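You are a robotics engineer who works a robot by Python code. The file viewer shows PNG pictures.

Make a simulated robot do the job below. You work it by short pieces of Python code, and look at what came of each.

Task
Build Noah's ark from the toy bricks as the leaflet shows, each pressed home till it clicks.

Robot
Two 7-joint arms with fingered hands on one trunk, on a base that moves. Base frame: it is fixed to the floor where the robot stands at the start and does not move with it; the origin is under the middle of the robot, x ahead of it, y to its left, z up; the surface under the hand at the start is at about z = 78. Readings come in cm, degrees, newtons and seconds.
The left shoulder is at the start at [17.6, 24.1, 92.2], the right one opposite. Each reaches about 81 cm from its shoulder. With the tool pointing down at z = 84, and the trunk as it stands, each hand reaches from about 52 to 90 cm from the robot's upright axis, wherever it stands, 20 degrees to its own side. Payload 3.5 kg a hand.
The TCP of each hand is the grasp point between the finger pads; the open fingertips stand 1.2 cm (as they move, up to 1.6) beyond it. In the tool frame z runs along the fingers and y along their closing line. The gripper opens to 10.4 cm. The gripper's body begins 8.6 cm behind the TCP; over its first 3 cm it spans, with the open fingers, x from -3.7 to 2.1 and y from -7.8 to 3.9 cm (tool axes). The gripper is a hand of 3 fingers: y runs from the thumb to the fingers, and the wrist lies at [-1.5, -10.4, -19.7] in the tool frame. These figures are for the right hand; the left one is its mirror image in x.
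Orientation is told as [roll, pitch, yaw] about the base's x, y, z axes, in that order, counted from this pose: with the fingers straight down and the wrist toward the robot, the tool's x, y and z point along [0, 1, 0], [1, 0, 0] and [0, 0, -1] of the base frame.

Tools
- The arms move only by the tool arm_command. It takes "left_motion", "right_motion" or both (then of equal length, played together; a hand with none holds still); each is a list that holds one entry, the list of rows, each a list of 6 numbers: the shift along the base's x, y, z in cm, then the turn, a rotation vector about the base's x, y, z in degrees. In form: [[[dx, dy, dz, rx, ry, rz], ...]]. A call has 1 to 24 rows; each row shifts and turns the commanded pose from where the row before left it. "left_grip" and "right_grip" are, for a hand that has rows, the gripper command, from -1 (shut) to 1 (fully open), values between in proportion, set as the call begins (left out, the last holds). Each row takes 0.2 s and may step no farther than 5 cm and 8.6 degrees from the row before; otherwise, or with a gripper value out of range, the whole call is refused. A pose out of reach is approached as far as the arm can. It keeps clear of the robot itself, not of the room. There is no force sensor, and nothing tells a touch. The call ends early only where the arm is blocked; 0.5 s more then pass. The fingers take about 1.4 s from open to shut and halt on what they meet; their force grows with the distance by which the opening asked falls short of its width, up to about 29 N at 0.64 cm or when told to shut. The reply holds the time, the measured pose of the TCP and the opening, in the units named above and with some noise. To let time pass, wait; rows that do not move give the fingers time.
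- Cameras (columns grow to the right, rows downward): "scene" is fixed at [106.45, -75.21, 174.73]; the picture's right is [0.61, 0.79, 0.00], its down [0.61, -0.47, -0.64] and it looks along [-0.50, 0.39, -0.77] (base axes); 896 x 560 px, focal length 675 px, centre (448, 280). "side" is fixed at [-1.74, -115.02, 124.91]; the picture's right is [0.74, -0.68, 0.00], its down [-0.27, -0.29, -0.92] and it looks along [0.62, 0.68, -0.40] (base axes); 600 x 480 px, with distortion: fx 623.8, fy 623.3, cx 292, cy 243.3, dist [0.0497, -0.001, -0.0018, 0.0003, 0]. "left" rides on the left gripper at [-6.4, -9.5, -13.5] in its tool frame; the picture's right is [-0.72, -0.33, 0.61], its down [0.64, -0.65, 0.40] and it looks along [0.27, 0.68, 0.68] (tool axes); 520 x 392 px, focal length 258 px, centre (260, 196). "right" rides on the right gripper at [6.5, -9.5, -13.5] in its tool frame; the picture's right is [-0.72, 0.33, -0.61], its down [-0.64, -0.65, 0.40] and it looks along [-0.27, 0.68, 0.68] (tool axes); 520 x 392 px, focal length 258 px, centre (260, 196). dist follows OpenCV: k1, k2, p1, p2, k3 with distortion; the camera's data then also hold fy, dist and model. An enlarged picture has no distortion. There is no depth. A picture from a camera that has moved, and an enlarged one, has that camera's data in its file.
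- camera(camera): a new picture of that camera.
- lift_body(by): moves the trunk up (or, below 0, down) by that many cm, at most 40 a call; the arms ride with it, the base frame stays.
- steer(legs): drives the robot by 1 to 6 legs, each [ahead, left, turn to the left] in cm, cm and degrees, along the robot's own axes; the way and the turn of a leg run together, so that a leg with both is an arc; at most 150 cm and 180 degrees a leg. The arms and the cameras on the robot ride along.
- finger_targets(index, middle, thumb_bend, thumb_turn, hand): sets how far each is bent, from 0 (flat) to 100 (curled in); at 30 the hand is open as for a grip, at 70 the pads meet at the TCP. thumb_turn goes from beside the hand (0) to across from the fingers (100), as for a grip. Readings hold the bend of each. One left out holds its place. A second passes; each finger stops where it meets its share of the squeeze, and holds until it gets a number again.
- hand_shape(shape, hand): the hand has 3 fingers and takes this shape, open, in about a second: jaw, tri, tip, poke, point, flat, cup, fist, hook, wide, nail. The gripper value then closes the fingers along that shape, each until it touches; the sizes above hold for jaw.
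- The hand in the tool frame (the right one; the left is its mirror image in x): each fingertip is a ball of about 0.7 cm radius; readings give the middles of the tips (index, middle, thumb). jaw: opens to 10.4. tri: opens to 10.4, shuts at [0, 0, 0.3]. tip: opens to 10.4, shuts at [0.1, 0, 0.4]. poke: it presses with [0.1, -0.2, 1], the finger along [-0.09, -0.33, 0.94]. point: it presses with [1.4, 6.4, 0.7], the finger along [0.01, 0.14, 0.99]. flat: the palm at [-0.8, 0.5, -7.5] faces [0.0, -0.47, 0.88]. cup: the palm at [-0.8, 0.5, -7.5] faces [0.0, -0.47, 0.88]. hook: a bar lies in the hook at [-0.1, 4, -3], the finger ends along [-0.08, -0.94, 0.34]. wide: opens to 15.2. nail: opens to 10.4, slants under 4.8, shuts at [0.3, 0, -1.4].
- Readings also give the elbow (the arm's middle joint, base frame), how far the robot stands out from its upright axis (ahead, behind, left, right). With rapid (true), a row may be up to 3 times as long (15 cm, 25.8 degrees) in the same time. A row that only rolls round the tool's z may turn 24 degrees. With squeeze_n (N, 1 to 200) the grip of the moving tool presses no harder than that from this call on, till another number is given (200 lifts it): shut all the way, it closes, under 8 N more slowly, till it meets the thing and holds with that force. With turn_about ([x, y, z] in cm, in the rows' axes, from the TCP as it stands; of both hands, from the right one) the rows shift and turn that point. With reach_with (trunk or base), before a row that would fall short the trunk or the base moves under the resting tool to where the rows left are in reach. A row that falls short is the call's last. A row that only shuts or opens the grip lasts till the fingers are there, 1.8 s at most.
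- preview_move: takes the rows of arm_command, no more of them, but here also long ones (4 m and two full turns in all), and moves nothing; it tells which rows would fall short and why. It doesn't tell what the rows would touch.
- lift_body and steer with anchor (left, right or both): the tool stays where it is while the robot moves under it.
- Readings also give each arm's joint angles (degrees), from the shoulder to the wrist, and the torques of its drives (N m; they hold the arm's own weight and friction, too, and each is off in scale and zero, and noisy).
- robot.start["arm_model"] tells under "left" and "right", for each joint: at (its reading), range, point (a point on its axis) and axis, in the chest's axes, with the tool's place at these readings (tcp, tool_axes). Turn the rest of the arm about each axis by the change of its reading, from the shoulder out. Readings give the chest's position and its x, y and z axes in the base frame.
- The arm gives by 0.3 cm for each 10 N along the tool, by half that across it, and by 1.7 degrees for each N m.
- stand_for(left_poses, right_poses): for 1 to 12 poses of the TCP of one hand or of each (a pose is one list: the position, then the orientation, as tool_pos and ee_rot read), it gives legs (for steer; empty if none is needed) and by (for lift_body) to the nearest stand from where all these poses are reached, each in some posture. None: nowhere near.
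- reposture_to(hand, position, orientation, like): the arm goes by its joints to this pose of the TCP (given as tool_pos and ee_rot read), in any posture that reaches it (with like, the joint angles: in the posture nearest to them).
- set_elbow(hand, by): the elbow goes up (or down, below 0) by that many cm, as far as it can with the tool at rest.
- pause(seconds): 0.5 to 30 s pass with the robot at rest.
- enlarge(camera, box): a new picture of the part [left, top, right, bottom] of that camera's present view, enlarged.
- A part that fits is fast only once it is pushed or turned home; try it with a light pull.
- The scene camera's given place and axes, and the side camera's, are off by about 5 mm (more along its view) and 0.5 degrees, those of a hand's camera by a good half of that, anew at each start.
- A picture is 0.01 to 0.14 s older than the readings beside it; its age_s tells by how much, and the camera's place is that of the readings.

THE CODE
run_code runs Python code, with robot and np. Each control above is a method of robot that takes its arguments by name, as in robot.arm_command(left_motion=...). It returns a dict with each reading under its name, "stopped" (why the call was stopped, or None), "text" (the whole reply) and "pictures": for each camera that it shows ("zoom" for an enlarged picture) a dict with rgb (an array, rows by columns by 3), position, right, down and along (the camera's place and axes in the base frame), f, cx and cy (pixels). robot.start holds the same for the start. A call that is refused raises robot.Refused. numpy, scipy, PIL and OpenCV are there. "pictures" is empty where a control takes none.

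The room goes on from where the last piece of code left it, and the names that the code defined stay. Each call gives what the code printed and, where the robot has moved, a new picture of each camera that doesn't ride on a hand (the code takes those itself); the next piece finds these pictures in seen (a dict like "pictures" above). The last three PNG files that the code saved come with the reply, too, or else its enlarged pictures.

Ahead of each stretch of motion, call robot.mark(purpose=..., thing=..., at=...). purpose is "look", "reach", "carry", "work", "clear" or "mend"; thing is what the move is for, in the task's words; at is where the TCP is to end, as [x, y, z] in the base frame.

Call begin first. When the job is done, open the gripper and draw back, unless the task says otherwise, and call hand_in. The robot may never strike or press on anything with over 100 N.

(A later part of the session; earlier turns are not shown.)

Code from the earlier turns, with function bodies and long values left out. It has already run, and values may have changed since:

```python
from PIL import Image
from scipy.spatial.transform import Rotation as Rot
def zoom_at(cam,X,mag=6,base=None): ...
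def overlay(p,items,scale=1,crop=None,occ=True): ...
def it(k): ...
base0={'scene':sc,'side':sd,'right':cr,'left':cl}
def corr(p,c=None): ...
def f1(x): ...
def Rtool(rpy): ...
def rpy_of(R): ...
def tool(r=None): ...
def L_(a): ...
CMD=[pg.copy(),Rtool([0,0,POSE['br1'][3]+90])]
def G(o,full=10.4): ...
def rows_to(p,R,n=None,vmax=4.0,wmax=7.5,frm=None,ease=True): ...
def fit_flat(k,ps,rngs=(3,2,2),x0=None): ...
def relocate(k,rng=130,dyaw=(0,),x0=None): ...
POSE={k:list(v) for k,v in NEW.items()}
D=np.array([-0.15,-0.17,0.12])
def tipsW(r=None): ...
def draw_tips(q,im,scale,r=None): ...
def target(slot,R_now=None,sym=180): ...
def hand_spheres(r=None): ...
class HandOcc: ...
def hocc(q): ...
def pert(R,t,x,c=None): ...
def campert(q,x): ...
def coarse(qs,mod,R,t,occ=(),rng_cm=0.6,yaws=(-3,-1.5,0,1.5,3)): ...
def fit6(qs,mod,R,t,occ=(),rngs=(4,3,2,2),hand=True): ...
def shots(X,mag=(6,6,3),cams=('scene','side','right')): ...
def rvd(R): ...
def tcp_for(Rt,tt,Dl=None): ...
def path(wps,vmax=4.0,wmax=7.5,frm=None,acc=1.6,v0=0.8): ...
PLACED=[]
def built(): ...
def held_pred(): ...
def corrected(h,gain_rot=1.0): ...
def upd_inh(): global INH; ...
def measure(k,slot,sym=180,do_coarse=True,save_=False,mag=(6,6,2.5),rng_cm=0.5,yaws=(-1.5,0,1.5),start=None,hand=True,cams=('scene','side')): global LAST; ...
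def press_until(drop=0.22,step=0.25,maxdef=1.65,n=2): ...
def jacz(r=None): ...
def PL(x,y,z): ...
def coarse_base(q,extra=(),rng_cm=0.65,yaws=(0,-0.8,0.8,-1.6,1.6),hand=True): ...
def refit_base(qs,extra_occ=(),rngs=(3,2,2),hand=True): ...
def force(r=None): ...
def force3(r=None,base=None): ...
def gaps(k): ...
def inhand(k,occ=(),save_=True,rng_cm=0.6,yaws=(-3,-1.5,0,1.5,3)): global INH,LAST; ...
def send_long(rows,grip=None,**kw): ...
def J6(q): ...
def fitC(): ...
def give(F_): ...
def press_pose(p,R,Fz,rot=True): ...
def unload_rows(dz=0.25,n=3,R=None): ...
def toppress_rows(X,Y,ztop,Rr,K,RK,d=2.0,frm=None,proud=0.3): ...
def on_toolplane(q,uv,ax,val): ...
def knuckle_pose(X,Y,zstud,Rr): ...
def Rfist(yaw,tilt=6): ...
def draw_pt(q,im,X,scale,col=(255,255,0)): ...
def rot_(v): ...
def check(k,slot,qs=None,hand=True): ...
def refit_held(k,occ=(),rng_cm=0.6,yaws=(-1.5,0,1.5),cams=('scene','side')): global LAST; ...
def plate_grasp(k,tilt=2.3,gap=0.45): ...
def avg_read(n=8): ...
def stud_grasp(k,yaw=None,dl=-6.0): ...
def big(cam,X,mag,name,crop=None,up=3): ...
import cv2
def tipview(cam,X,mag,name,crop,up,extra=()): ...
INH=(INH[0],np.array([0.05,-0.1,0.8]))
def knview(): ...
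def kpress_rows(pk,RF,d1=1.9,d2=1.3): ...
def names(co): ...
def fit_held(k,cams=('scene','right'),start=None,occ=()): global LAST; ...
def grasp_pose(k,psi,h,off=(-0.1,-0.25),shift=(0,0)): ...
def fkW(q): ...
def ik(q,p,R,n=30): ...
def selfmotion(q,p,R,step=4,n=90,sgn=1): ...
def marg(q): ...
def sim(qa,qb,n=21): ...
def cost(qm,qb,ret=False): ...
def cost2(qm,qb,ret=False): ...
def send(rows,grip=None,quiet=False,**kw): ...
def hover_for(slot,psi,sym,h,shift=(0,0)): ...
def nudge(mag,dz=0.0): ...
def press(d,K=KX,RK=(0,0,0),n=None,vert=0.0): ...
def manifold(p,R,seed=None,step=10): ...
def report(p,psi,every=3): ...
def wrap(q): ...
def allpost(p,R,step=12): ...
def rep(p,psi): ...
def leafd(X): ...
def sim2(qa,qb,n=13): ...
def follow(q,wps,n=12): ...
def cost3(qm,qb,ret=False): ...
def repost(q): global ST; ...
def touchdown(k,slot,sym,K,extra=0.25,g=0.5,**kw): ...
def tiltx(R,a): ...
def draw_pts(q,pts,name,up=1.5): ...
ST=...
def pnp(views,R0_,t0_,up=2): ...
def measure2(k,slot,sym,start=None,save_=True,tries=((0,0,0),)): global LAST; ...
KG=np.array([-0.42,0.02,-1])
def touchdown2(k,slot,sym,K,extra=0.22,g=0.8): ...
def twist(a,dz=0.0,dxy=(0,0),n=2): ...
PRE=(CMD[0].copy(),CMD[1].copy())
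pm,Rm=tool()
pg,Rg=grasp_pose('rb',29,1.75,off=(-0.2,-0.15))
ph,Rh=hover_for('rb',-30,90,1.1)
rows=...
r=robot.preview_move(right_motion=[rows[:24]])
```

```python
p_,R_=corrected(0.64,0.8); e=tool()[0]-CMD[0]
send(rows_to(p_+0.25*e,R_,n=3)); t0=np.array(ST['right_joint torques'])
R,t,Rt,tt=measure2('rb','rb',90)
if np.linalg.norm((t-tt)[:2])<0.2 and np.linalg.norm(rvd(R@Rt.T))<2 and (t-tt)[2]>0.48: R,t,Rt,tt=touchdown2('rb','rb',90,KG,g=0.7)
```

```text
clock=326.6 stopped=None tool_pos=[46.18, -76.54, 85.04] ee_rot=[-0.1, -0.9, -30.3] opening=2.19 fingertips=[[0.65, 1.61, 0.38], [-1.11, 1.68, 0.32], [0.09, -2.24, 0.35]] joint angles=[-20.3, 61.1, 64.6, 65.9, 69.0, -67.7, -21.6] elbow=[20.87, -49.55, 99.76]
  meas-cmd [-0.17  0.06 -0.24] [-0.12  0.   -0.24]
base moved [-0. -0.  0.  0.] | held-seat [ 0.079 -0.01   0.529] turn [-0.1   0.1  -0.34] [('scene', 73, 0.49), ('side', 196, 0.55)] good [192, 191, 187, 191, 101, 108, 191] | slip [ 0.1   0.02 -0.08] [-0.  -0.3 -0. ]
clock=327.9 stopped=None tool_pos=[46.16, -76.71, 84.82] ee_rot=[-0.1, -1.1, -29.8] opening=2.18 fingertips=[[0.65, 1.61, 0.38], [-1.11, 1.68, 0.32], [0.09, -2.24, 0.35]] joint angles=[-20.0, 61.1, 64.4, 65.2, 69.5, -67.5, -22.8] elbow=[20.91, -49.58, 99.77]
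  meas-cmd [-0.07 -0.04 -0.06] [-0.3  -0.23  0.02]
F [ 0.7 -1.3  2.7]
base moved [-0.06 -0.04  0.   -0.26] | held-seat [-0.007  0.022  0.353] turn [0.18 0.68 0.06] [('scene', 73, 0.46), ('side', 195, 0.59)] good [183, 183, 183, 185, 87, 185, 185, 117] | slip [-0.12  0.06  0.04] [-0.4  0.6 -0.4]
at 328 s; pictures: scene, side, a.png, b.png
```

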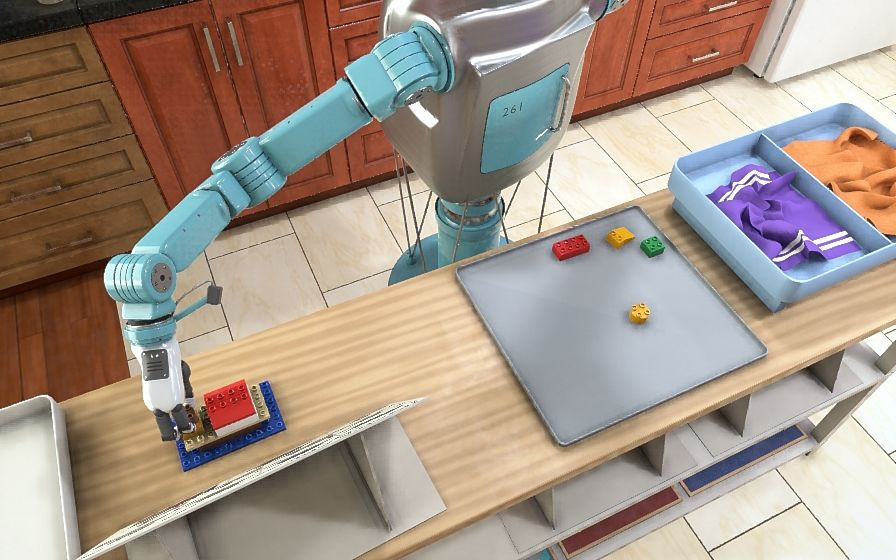

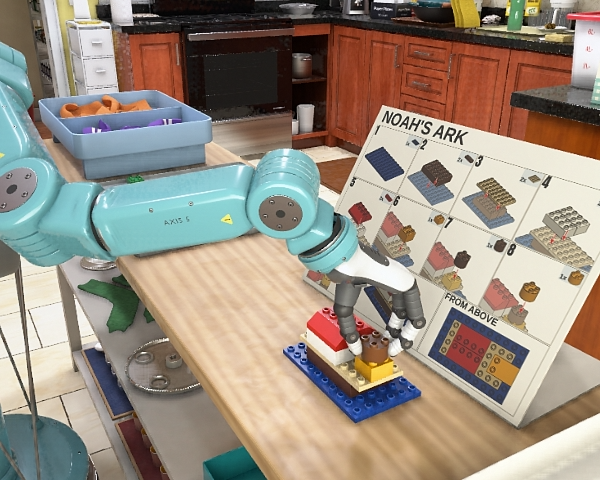

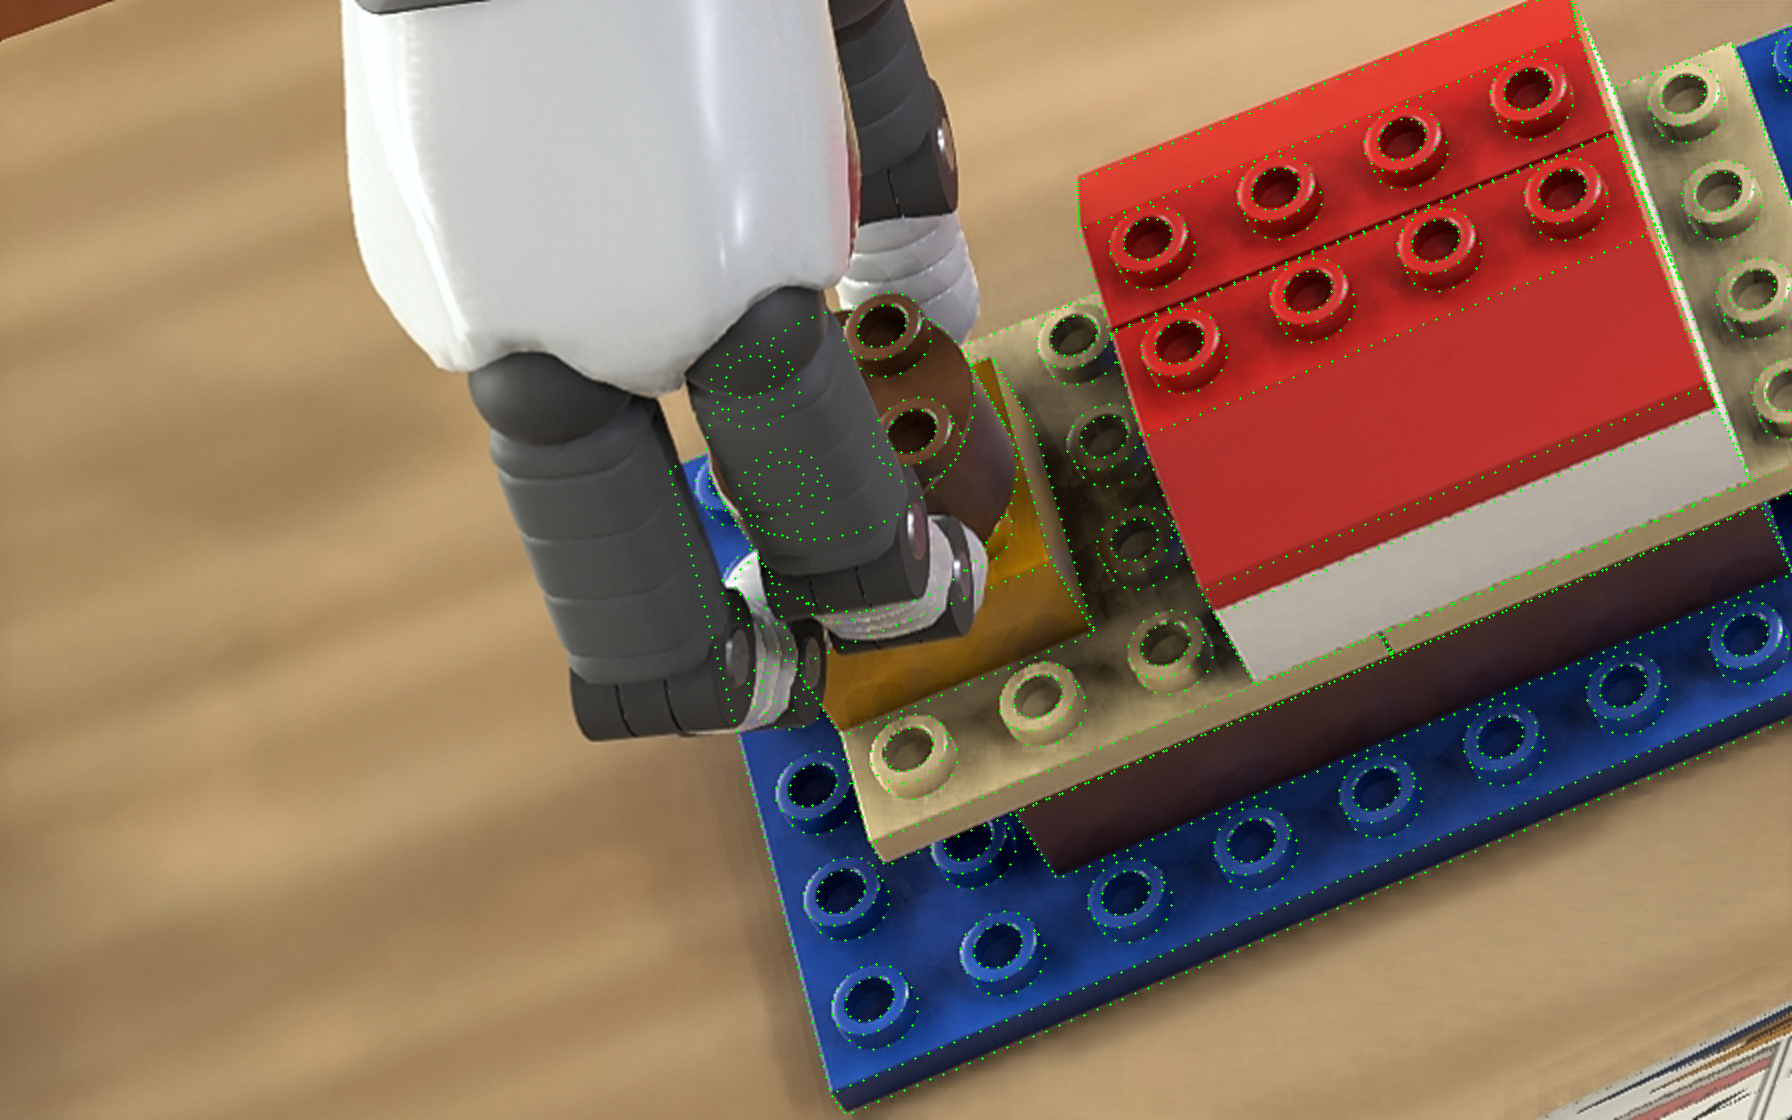

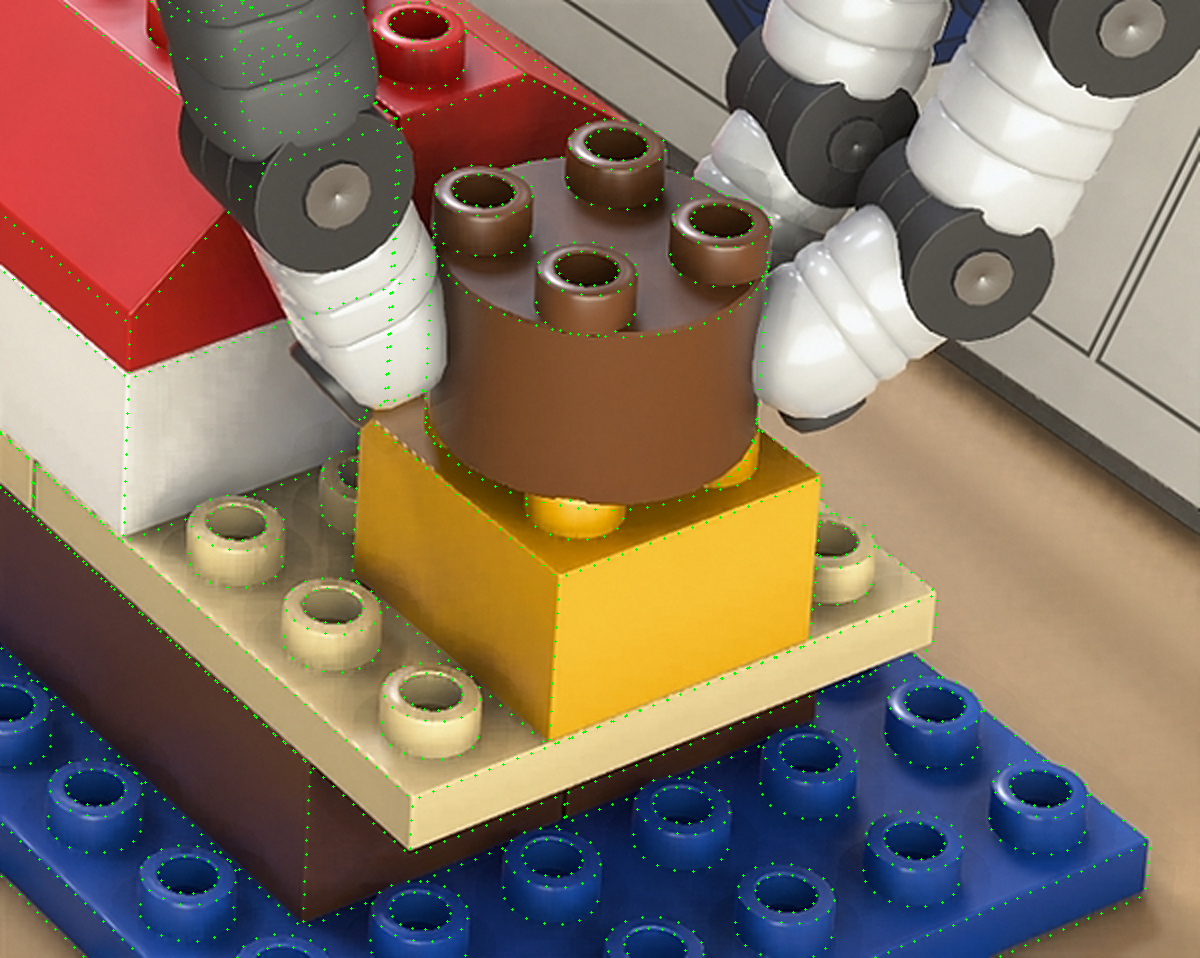

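```python
robot.mark(purpose='work',thing='brown round brick',at=L_(tool()[0]-[0,0,0.4]))
PRE=(CMD[0].copy(),CMD[1].copy())
def press2(d,K,RK,vert,sq):
    Rn=Rot.from_rotvec(np.radians(np.array(RK)*d)).as_matrix()@CMD[1]; pn=CMD[0]+d*np.array(K)-[0,0,vert]
    rows=rows_to(pn,Rn,n=6,ease=True)
    send(rows,-1,squeeze_n=sq); print('F',force3()[0])
press2(1.2,(-0.38,-0.03,-1),(0.5,0.7,0),0.5,24)
R,t,Rt,tt=measure2('rb','rb',90); print(np.round(INH[1],2))
```

```text
clock=329.3 stopped=None tool_pos=[46.06, -76.65, 84.46] ee_rot=[-0.3, -1.0, -29.6] opening=1.91 fingertips=[[0.72, 1.46, 0.44], [-1.11, 1.68, 0.32], [0.03, -2.1, 0.25]] joint angles=[-19.3, 61.0, 63.4, 64.2, 69.8, -66.7, -23.9] elbow=[20.75, -49.7, 99.5]
  meas-cmd [0.28 0.05 1.28] [-1.02 -0.88  0.22]
F [-0.3  1.3 21.9]
base moved [-0.01 -0.    0.    0.  ] | held-seat [-0.01   0.017  0.011] turn [ 0.13 -0.14  0.25] [('scene', 60, 0.51), ('side', 199, 0.51)] good [182, 184, 178, 178, 183, 132, 99] | slip [ 0.1  -0.06  0.02] [ 0.9 -0.4 -0. ]
[-0.53 -0.1   1.43]
at 329 s; pictures: scene, side, a.png, b.png
```

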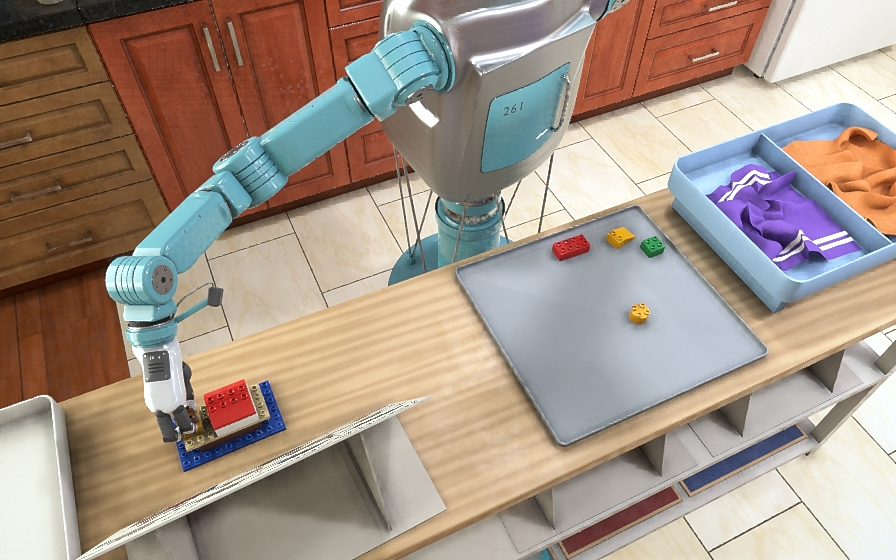

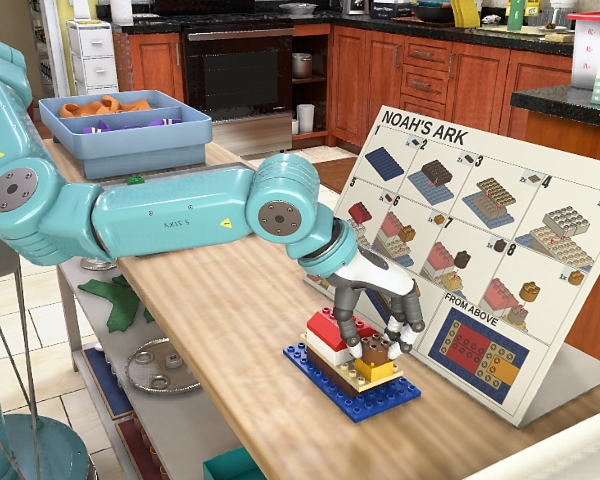

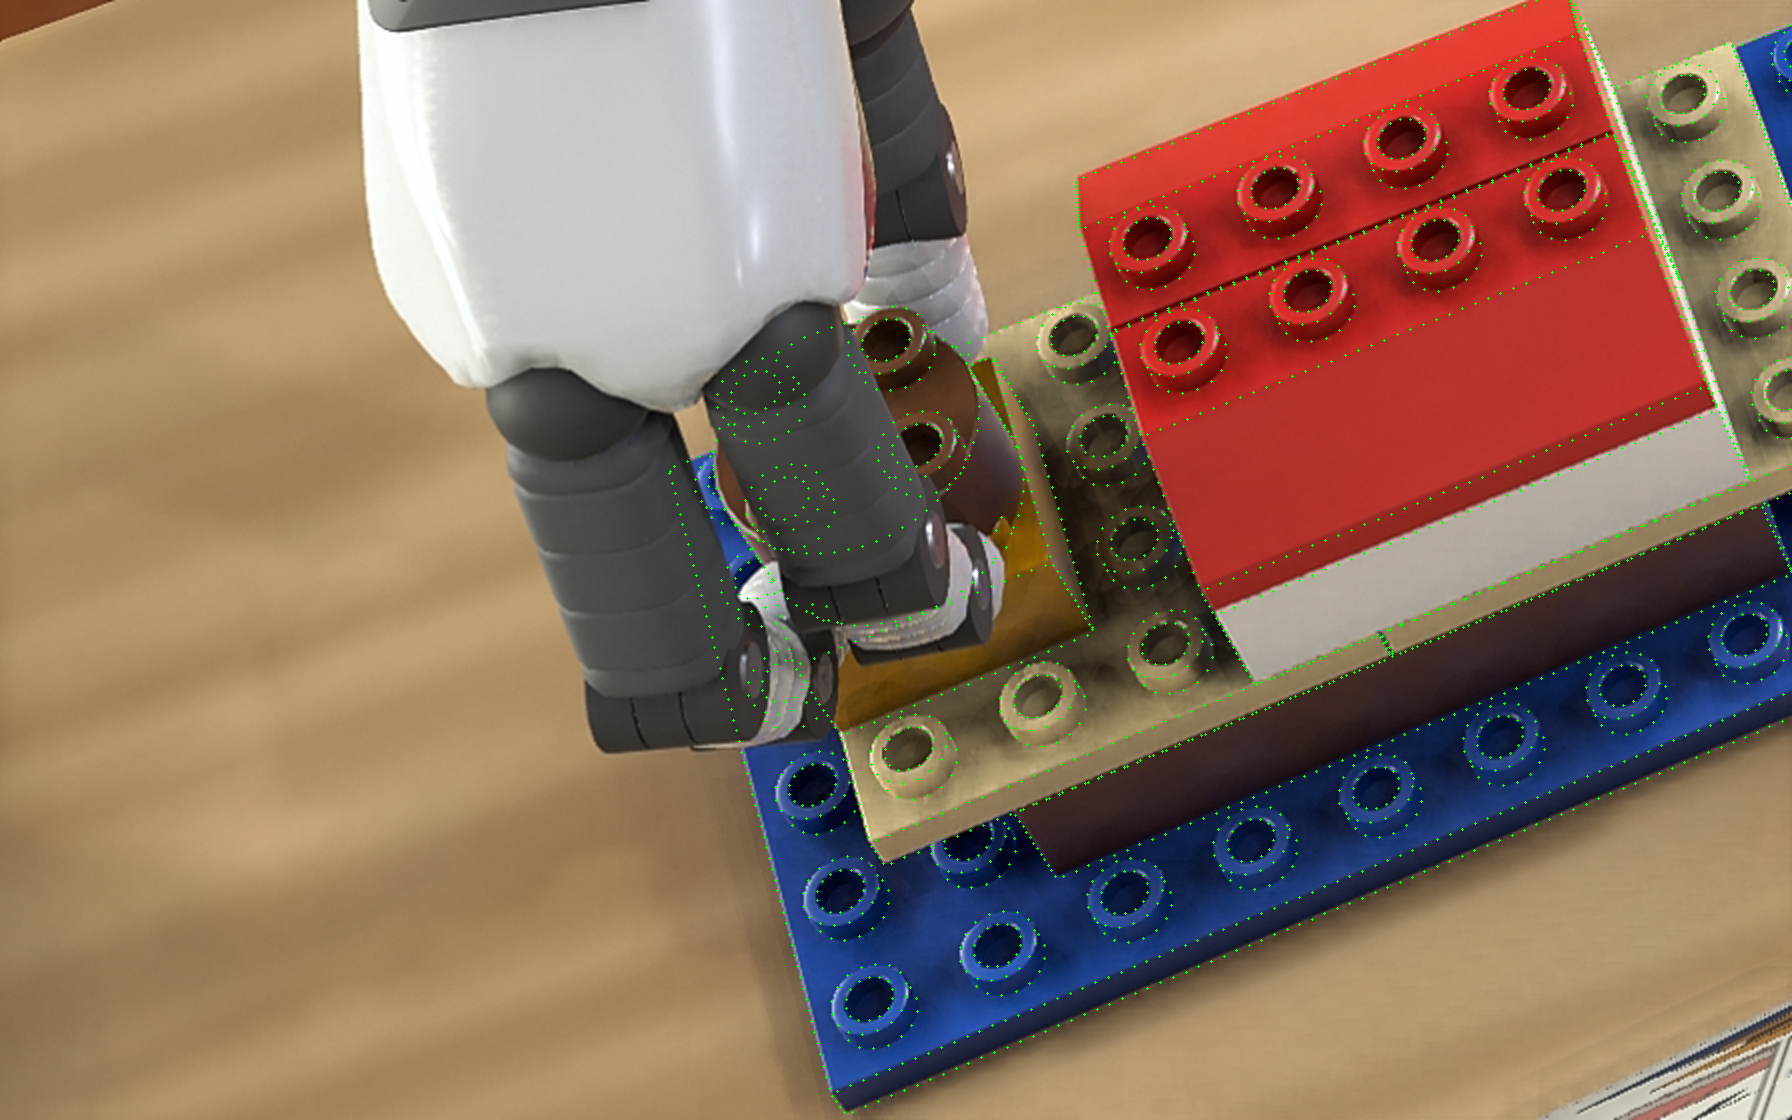

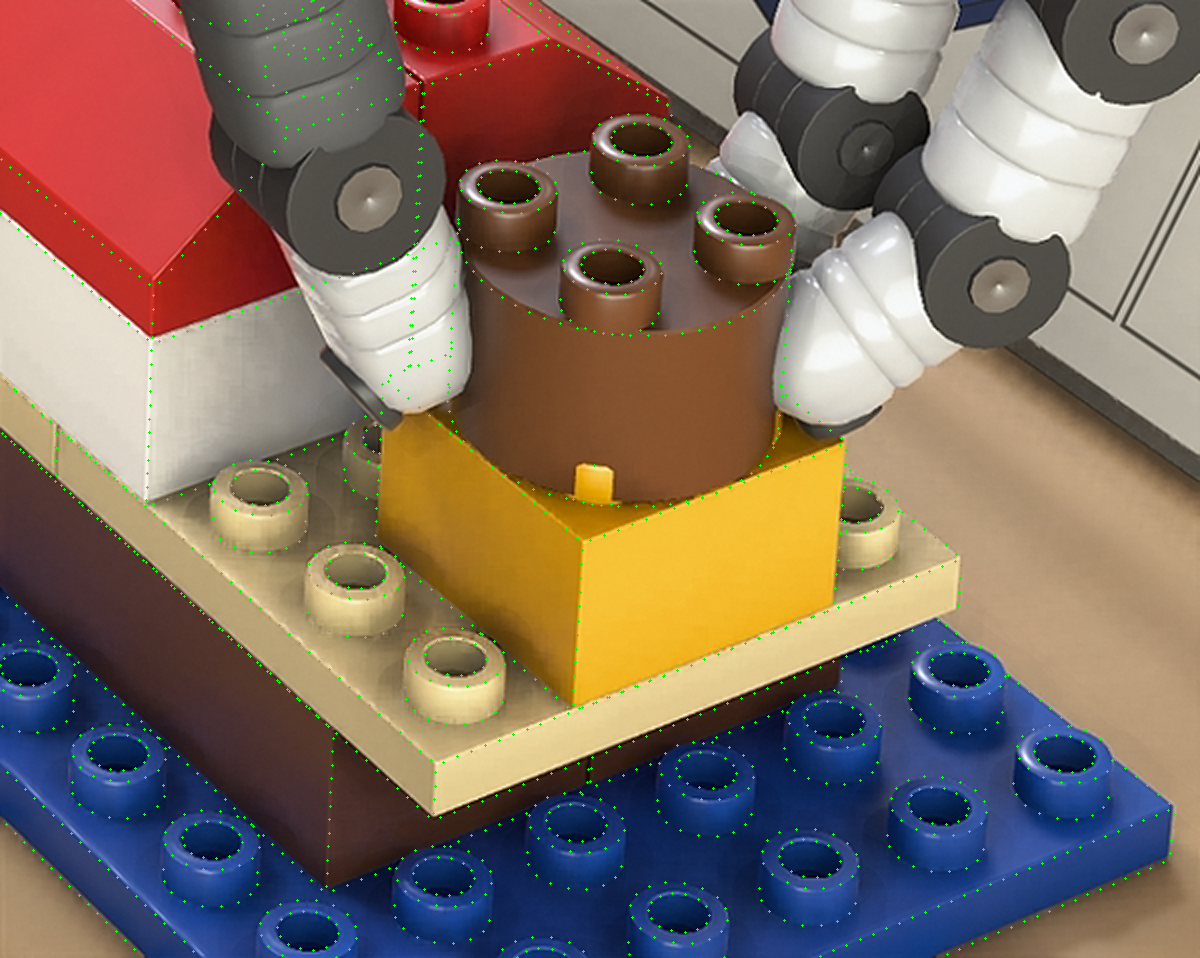

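```python
PLACED.append(('rb','rb'))
pm,Rm=tool()
robot.mark(purpose='clear',thing='brown round brick',at=L_(pm+[0,0,6]))
send(rows_to(pm+[0.05,-0.03,0.12],PRE[1],n=4,ease=False)); print(force3()[0])
send([[0]*6],G(4.6))
qn=np.array(ST['right_joint angles']); pl=CMD[0]+[-1,1,6.5]; ql,e=ik(qn,pl,CMD[1]); print(np.round(ql))
cands=[]
for psi in (-36,54):
    pg,Rg=grasp_pose('ry',psi,1.8,off=(-0.2,-0.2))
    for hov in (pg+[0,0,8],pg+[-6,-14,9]):
        TB=sorted(allpost(hov,Rg).get(('dn','w-'),[]),key=lambda s:s[2])
        for s in TB[::5]:
            P,T,dev,C,Z=sim2(ql,s); print(psi,np.round(hov),np.round(s),'m',round(marg(s)),'dev',round(dev.max(),1),'zmin',round(Z.min(),1),'tilt',round(T.max()),'leaf',round(C.min(),1),np.round(P[6]),'elb',round(fkW(s)[2][2]))
```

```text
clock=330.4 stopped=None tool_pos=[46.09, -76.53, 84.46] ee_rot=[0.0, -1.0, -29.9] opening=1.86 fingertips=[[0.72, 1.46, 0.44], [-1.11, 1.68, 0.32], [0.03, -2.1, 0.25]] joint angles=[-19.7, 60.6, 64.3, 65.3, 69.3, -67.5, -23.0] elbow=[20.72, -49.44, 99.28]
  meas-cmd [-0.02  0.15 -0.12] [-0.17 -0.19 -0.07]
[ 1.8 -1.5  1.2]
clock=331.8 stopped=None tool_pos=[46.0, -76.55, 84.55] ee_rot=[0.1, -0.7, -29.9] opening=4.61 fingertips=[[0.61, 3.03, 0.41], [-1.1, 2.96, 0.36], [0.03, -3.15, 0.34]] joint angles=[-19.6, 60.6, 64.2, 65.0, 69.3, -67.5, -23.1] elbow=[20.72, -49.44, 99.28]
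  meas-cmd [-0.11  0.13 -0.03] [ 0.07  0.02 -0.07]
[-25.  63.  76.  71.  68. -77. -19.]
-36 [72. -6. 88.] [ 137.   -3. -140.   97.   91.  -60.  127.] m 7 dev 20.0 zmin 75.4 tilt 64 leaf 0.7 [76. -7. 88.] elb 126
-36 [72. -6. 88.] [ 128.    6. -128.   97.   80.  -74.  126.] m 19 dev 15.1 zmin 75.2 tilt 58 leaf 1.8 [ 75. -15.  85.] elb 122
-36 [72. -6. 88.] [ 113.   14. -108.   97.   66.  -91.  120.] m 24 dev 15.3 zmin 73.7 tilt 51 leaf 0.8 [ 73. -24.  80.] elb 115
-36 [72. -6. 88.] [ 101.   16.  -94.   97.   55. -102.  114.] m 13 dev 15.6 zmin 72.2 tilt 47 leaf 0.2 [ 70. -30.  77.] elb 110
-36 [ 66. -20.  89.] [ 142.   28. -141.  125.   70.  -68.  131.] m 6 dev 16.7 zmin 81.9 tilt 40 leaf 2.0 [ 76. -18.  91.] elb 127
-36 [ 66. -20.  89.] [ 112.   45. -106.  125.   58.  -96.  117.] m 19 dev 11.5 zmin 82.0 tilt 30 leaf 0.2 [ 71. -33.  86.] elb 114
-36 [ 66. -20.  89.] [  38.  -20.   -3.  125.  -45. -112.   11.] m 3 dev 25.4 zmin 62.7 tilt 29 leaf 5.4 [ 48. -52.  66.] elb 86
54 [72. -5. 88.] [ 136.   20. -144.  100.  129.  -13.   -8.] m 3 dev 16.1 zmin 80.2 tilt 43 leaf 1.2 [ 80. -14.  91.] elb 125
54 [72. -5. 88.] [ 130.   26. -134.  100.  108.  -21.    7.] m 13 dev 16.8 zmin 80.4 tilt 36 leaf 1.4 [ 80. -20.  89.] elb 122
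54 [72. -5. 88.] [ 119.   33. -118.  100.   93.  -33.   12.] m 29 dev 16.4 zmin 81.0 tilt 28 leaf 0.4 [ 79. -28.  87.] elb 117
54 [72. -5. 88.] [104.  37. -98. 100.  83. -47.  11.] m 44 dev 16.1 zmin 80.8 tilt 22 leaf 0.4 [ 77. -34.  84.] elb 111
54 [72. -5. 88.] [ 83.  35. -70. 100.  72. -64.   7.] m 44 dev 15.1 zmin 79.3 tilt 18 leaf 0.8 [ 72. -41.  81.] elb 103
54 [72. -5. 88.] [ 59.  18. -33. 100.  52. -90.  -7.] m 25 dev 16.9 zmin 72.4 tilt 20 leaf 0.3 [ 63. -45.  74.] elb 93
54 [72. -5. 88.] [  50.  -10.   -5.  100.   22. -109.  -33.] m 6 dev 23.2 zmin 64.5 tilt 25 leaf 3.0 [ 55. -46.  67.] elb 89
54 [ 66. -19.  89.] [ 139.   56. -141.  116.  108.  -28.  -11.] m 6 dev 16.4 zmin 86.0 tilt 20 leaf 0.3 [ 78. -28.  93.] elb 120
54 [ 66. -19.  89.] [107.  65. -99. 116.  93. -48.  -5.] m 28 dev 15.2 zmin 87.3 tilt 12 leaf 0.5 [ 74. -40.  91.] elb 112
54 [ 66. -19.  89.] [ 71.  62. -56. 116.  83. -65.  -6.] m 28 dev 12.4 zmin 86.8 tilt 7 leaf 0.6 [ 69. -46.  88.] elb 104
54 [ 66. -19.  89.] [ 47.  41. -18. 116.  69. -91. -12.] m 24 dev 9.9 zmin 81.9 tilt 10 leaf 0.3 [ 62. -50.  83.] elb 93
at 332 s; pictures: scene, side
```

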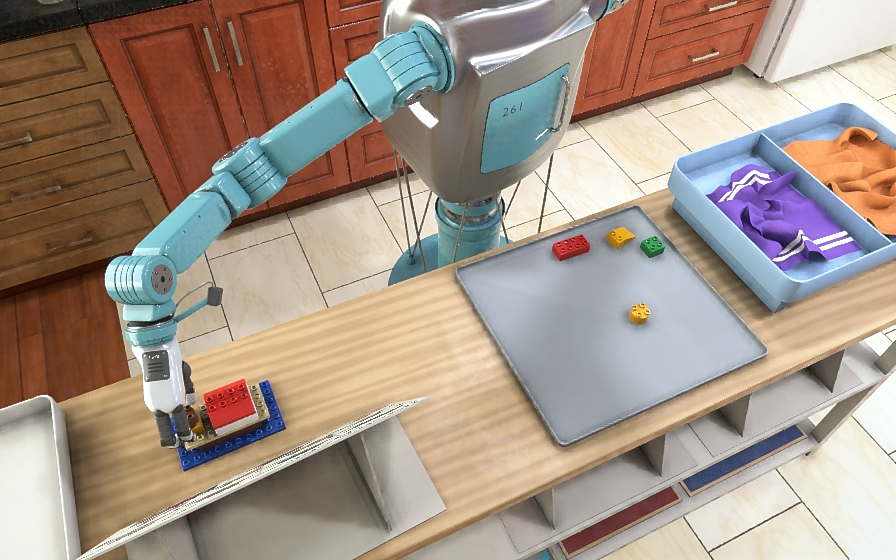

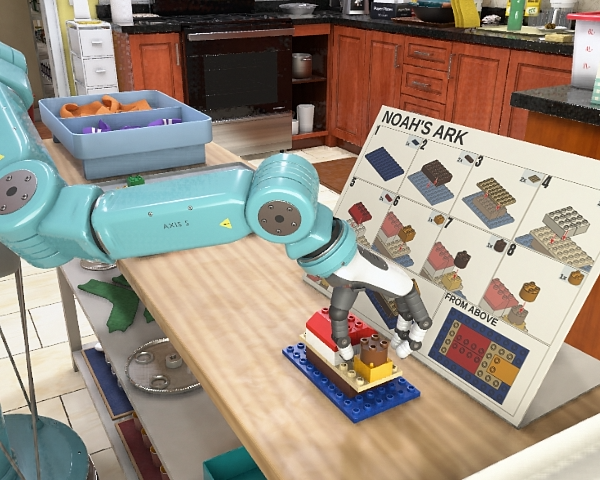

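```python
def search_mid(ql,psis,show_n=10):
    res=[]
    for (x,y,z) in ((47,-52,92),(50,-46,92),(53,-40,92),(56,-35,92),(49,-42,92)):
        for psi in psis:
            R_=Rtool([0,0,psi]); q0_,e=ik(np.array([45,85,-55,130,55,-70,50.]),(x,y,z),R_,60)
            if e>1e-4: continue
            for s in [s for sg in (1,-1) for s in selfmotion(q0_,(x,y,z),R_,step=10,n=7,sgn=sg)]:
                if marg(s)<5 or s[0]<35 or s[2]>-25: continue
                P,T,dev,C,Z=sim2(ql,s,11)
                res.append((-min(C.min(),9.5)+0.3*dev.max()+0.05*T.max()+2*max(0,88.5-Z.min()),(x,y,z),psi,s,round(dev.max(),1),round(T.max()),round(C.min(),1),round(Z.min(),1)))
    res.sort(key=lambda r:r[0])
    for r in res[:show_n]: print(round(r[0],1),r[1],r[2],np.round(r[3]),'dev,tilt,leaf,zmin',r[4:],np.round(fkW(r[3])[2]))
    return res
res=search_mid(ql,(-30,0,20))
```

```text
6.0 (56, -35, 92) 20 [ 53. 111. -49. 136.  88. -39.  15.] dev,tilt,leaf,zmin (np.float64(19.3), 17, np.float64(0.7), np.float64(90.5)) [ 22. -51. 119.]
6.0 (56, -35, 92) 20 [ 53. 111. -49. 136.  88. -39.  15.] dev,tilt,leaf,zmin (np.float64(19.3), 17, np.float64(0.7), np.float64(90.5)) [ 22. -51. 119.]
6.0 (56, -35, 92) 20 [ 61. 109. -54. 136.  87. -42.  15.] dev,tilt,leaf,zmin (np.float64(19.1), 17, np.float64(0.6), np.float64(90.5)) [ 22. -51. 117.]
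6.0 (56, -35, 92) 20 [ 46. 114. -44. 136.  89. -35.  16.] dev,tilt,leaf,zmin (np.float64(19.6), 18, np.float64(0.8), np.float64(90.5)) [ 22. -50. 120.]
6.0 (56, -35, 92) 20 [ 68. 107. -60. 136.  86. -45.  15.] dev,tilt,leaf,zmin (np.float64(19.0), 16, np.float64(0.5), np.float64(90.5)) [ 22. -52. 116.]
6.1 (56, -35, 92) 20 [ 76. 106. -66. 136.  85. -48.  15.] dev,tilt,leaf,zmin (np.float64(19.0), 16, np.float64(0.4), np.float64(90.5)) [ 21. -52. 114.]
6.2 (56, -35, 92) 20 [ 39. 117. -40. 136.  90. -30.  16.] dev,tilt,leaf,zmin (np.float64(20.0), 19, np.float64(0.8), np.float64(90.5)) [ 23. -50. 122.]
6.2 (56, -35, 92) 20 [ 83. 105. -72. 136.  85. -50.  14.] dev,tilt,leaf,zmin (np.float64(19.0), 16, np.float64(0.3), np.float64(90.5)) [ 21. -52. 113.]
6.3 (56, -35, 92) 20 [ 91. 105. -78. 136.  84. -52.  14.] dev,tilt,leaf,zmin (np.float64(19.1), 16, np.float64(0.2), np.float64(90.5)) [ 21. -52. 112.]
6.4 (56, -35, 92) 20 [ 98. 105. -84. 136.  84. -54.  14.] dev,tilt,leaf,zmin (np.float64(19.2), 17, np.float64(0.2), np.float64(90.5)) [ 21. -52. 111.]
at 332 s; pictures: none, as the robot has not moved
```

```python
pg,Rg=grasp_pose('ry',54,1.8,off=(-0.2,-0.2))
rows=path([(CMD[0]+[0,-0.3,5.5],CMD[1]),((50,-55,90),Rtool([0,0,-5])),((55,-38,91),Rtool([0,0,25]))],vmax=4.9,wmax=8.0,acc=1.8,v0=0.9)
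r=robot.preview_move(right_motion=[rows]); print(len(rows),r['text'])
if 'every row' in r['text']:
    robot.mark(purpose='reach',thing='yellow round brick',at=L_(pg))
    send(rows,G(5.2),squeeze_n=14)
    ql=np.array(ST['right_joint angles'])
    for hov in (pg+[0,0,7],pg+[-4,-8,9],pg+[-6,-14,10]):
        TB=sorted(allpost(hov,Rg).get(('dn','w-'),[]),key=lambda s:s[2])
        for s in TB[::4]:
            P,T,dev,C,Z=sim2(ql,s); print(np.round(hov),np.round(s),'m',round(marg(s)),'dev',round(dev.max(),1),'zmin',round(Z.min(),1),'tilt',round(T.max()),'leaf',round(C.min(),1),np.round(P[6]),'elb',round(fkW(s)[2][2]))
```

```text
12 every row is in reach
right fingertips at the last pose, as now bent (base frame): [[57.4, -36.2, 90.4], [58.1, -37.7, 90.4], [52.1, -39.3, 90.5]]
clock=334.6 stopped=None tool_pos=[54.89, -38.0, 90.77] ee_rot=[0.0, 0.0, 24.9] opening=5.22 fingertips=[[0.67, 3.26, 0.39], [-1.12, 3.39, 0.34], [0.0, -3.41, 0.27]] joint angles=[-20.8, 61.5, 50.1, 130.9, 83.0, -78.0, -5.1] elbow=[20.97, -49.47, 99.36]
  meas-cmd [-0.11  0.   -0.23] [-0.  -0.  -0.1]
[72. -5. 87.] [ 135.   20. -145.  100.  127.  -11.   -6.] m 2 dev 22.4 zmin 84.9 tilt 48 leaf 16.2 [59.  2. 96.] elb 124
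[72. -5. 87.] [ 123.   31. -126.  100.   97.  -27.   12.] m 21 dev 12.3 zmin 86.0 tilt 36 leaf 16.2 [64. -5. 92.] elb 119
[72. -5. 87.] [100.  38. -95. 100.  81. -48.  11.] m 44 dev 4.0 zmin 86.6 tilt 26 leaf 16.2 [ 66. -15.  89.] elb 110
[72. -5. 87.] [ 77.  34. -62. 100.  67. -69.   5.] m 44 dev 3.9 zmin 84.7 tilt 19 leaf 15.4 [ 66. -22.  86.] elb 100
[72. -5. 87.] [ 58.  18. -33. 100.  51. -89.  -8.] m 26 dev 7.5 zmin 81.6 tilt 15 leaf 13.6 [ 64. -28.  83.] elb 92
[72. -5. 87.] [  50.   -4.  -10.  100.   28. -106.  -28.] m 9 dev 11.5 zmin 78.1 tilt 11 leaf 10.9 [ 62. -32.  79.] elb 88
[ 68. -13.  89.] [ 140.   40. -145.  113.  112.  -19.   -3.] m 2 dev 17.6 zmin 87.4 tilt 33 leaf 16.2 [60. -4. 95.] elb 124
[ 68. -13.  89.] [ 121.   52. -117.  113.   92.  -38.    6.] m 30 dev 7.5 zmin 88.5 tilt 22 leaf 16.2 [ 63. -12.  92.] elb 116
[ 68. -13.  89.] [ 94.  54. -83. 113.  83. -55.   5.] m 31 dev 2.3 zmin 88.4 tilt 16 leaf 16.2 [ 64. -20.  90.] elb 108
[ 68. -13.  89.] [ 68.  47. -49. 113.  73. -74.   0.] m 31 dev 2.2 zmin 87.0 tilt 12 leaf 16.1 [ 63. -25.  88.] elb 100
[ 68. -13.  89.] [ 51.  28. -21. 113.  59. -97. -10.] m 18 dev 5.0 zmin 84.6 tilt 10 leaf 14.9 [ 61. -30.  85.] elb 91
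[ 66. -19.  90.] [ 139.   58. -138.  116.  107.  -31.  -10.] m 9 dev 12.3 zmin 89.1 tilt 21 leaf 16.2 [ 61. -11.  93.] elb 120
[ 66. -19.  90.] [ 113.   65. -105.  116.   95.  -47.   -5.] m 28 dev 5.1 zmin 89.4 tilt 14 leaf 16.2 [ 63. -18.  92.] elb 113
[ 66. -19.  90.] [ 84.  65. -70. 116.  88. -60.  -5.] m 28 dev 1.7 zmin 89.2 tilt 11 leaf 16.2 [ 63. -23.  91.] elb 107
[ 66. -19.  90.] [ 59.  55. -36. 116.  79. -77.  -7.] m 28 dev 1.4 zmin 88.2 tilt 8 leaf 16.2 [ 61. -28.  89.] elb 99
[ 66. -19.  90.] [  46.   33.  -10.  116.   65. -101.  -15.] m 14 dev 3.8 zmin 86.1 tilt 7 leaf 15.3 [ 60. -32.  87.] elb 91
at 335 s; pictures: scene, side
```

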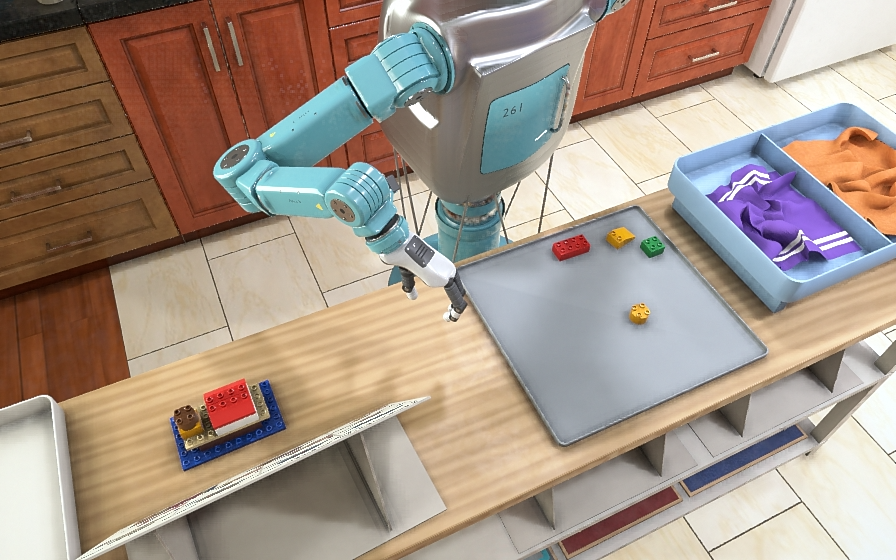

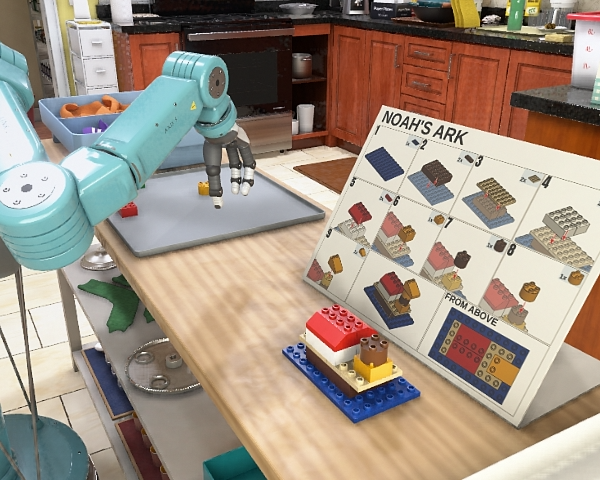

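```python
qB,e=ik(np.array([82,35,-69,100,70,-64,7.]),pg+[0,0,6.5],Rg); P,T,dev,C,Z=sim2(ql,qB); print(np.round(qB),dev.max(),Z.min(),C.min())
repost(qB)
x,err,sco,pic=relocate('ry',rng=20,dyaw=(-2,0,2)); print(np.round(x,2),err)
if np.linalg.norm(x[:2]-POSE['ry'][:2])<0.1:
    send(path([(pg+[0,0,3],Rg),(pg+[0,0,0.08],Rg)],vmax=3.0,acc=1.0)); gaps('ry')
    p_,R_=tool(); c=R_.T@(it('ry')[2]+D-p_); print('brick in tool frame',np.round(c,2))
    if not ST['stopped'] and abs(c[0]+0.2)<0.25 and c[2]<2.0:
        send([[0]*6],-1,squeeze_n=14); print(ST['right_bend']); inhand('ry',yaws=(-9,-6,-3,0,3,6,9))
qs=shots(PL(-3,0,4.5),(6,6,2.5),('scene','side')); refit_base(qs); print(np.round(POSE['base'],2))
for k,s in (('rb','rb'),): check(k,s,qs)
```

```text
[ 81.  35. -69. 100.  70. -64.   6.] 3.242286268496182 85.03074573418408 15.590237564485944
clock=338.2 stopped=None tool_pos=[72.32, -5.37, 86.63] ee_rot=[0.0, -0.3, 54.1] opening=5.22 fingertips=[[0.67, 3.26, 0.39], [-1.12, 3.39, 0.34], [0.0, -3.41, 0.27]] joint angles=[81.2, 35.6, -69.7, 99.6, 70.2, -62.9, 6.2] elbow=[50.97, -37.58, 102.08]
[ 81.1  35.4 -69.3  99.6  70.1 -63.5   6.4]
[ 72.37  -5.56  78.17 -17.86] 0.2717649423948062
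clock=339.6 stopped=None tool_pos=[72.12, -5.49, 80.2] ee_rot=[0.0, 0.2, 54.1] opening=5.22 fingertips=[[0.67, 3.26, 0.39], [-1.12, 3.39, 0.34], [0.0, -3.41, 0.27]] joint angles=[74.6, 34.6, -72.0, 96.2, 65.4, -56.9, 3.9] elbow=[50.03, -36.69, 99.42]
  meas-cmd [-0.05 -0.03  0.03] [-0.16  0.12  0.1 ]
tips in brick frame [[0.2, 3.51, 1.51], [1.94, 3.08, 1.56], [-1.22, -3.04, 1.65]]
brick in tool frame [-0.22 -0.13  1.91]
clock=341.3 stopped=None tool_pos=[72.1, -5.49, 80.23] ee_rot=[0.0, 0.2, 54.1] opening=2.48 fingertips=[[0.53, 1.71, 0.4], [-1.13, 1.84, 0.41], [0.01, -2.21, 0.27]] joint angles=[74.7, 34.6, -72.0, 96.2, 65.4, -56.9, 3.9] elbow=[50.03, -36.69, 99.42]
  meas-cmd [-0.07 -0.03  0.06] [-0.16  0.12  0.1 ]
[62.0, 61.0, 58.0, 100.0]
moved by [ 0.03 -0.02  0.08] [-0.27  1.29  1.34] [('scene', 212, 0.28), ('side', 103, 0.7)] [0.01 0.02 0.02 0.7  0.61 0.66]
in hand [-0.28 -0.12  1.86]
[ 46.76 -72.16  77.78  78.28]
rb off seat [-0.013  0.015  0.016] turn [ 0.15 -0.1   0.24] [('scene', 257, 0.25), ('side', 227, 0.51)]
at 341 s; pictures: scene, side, a.png, b.png, c.png
```

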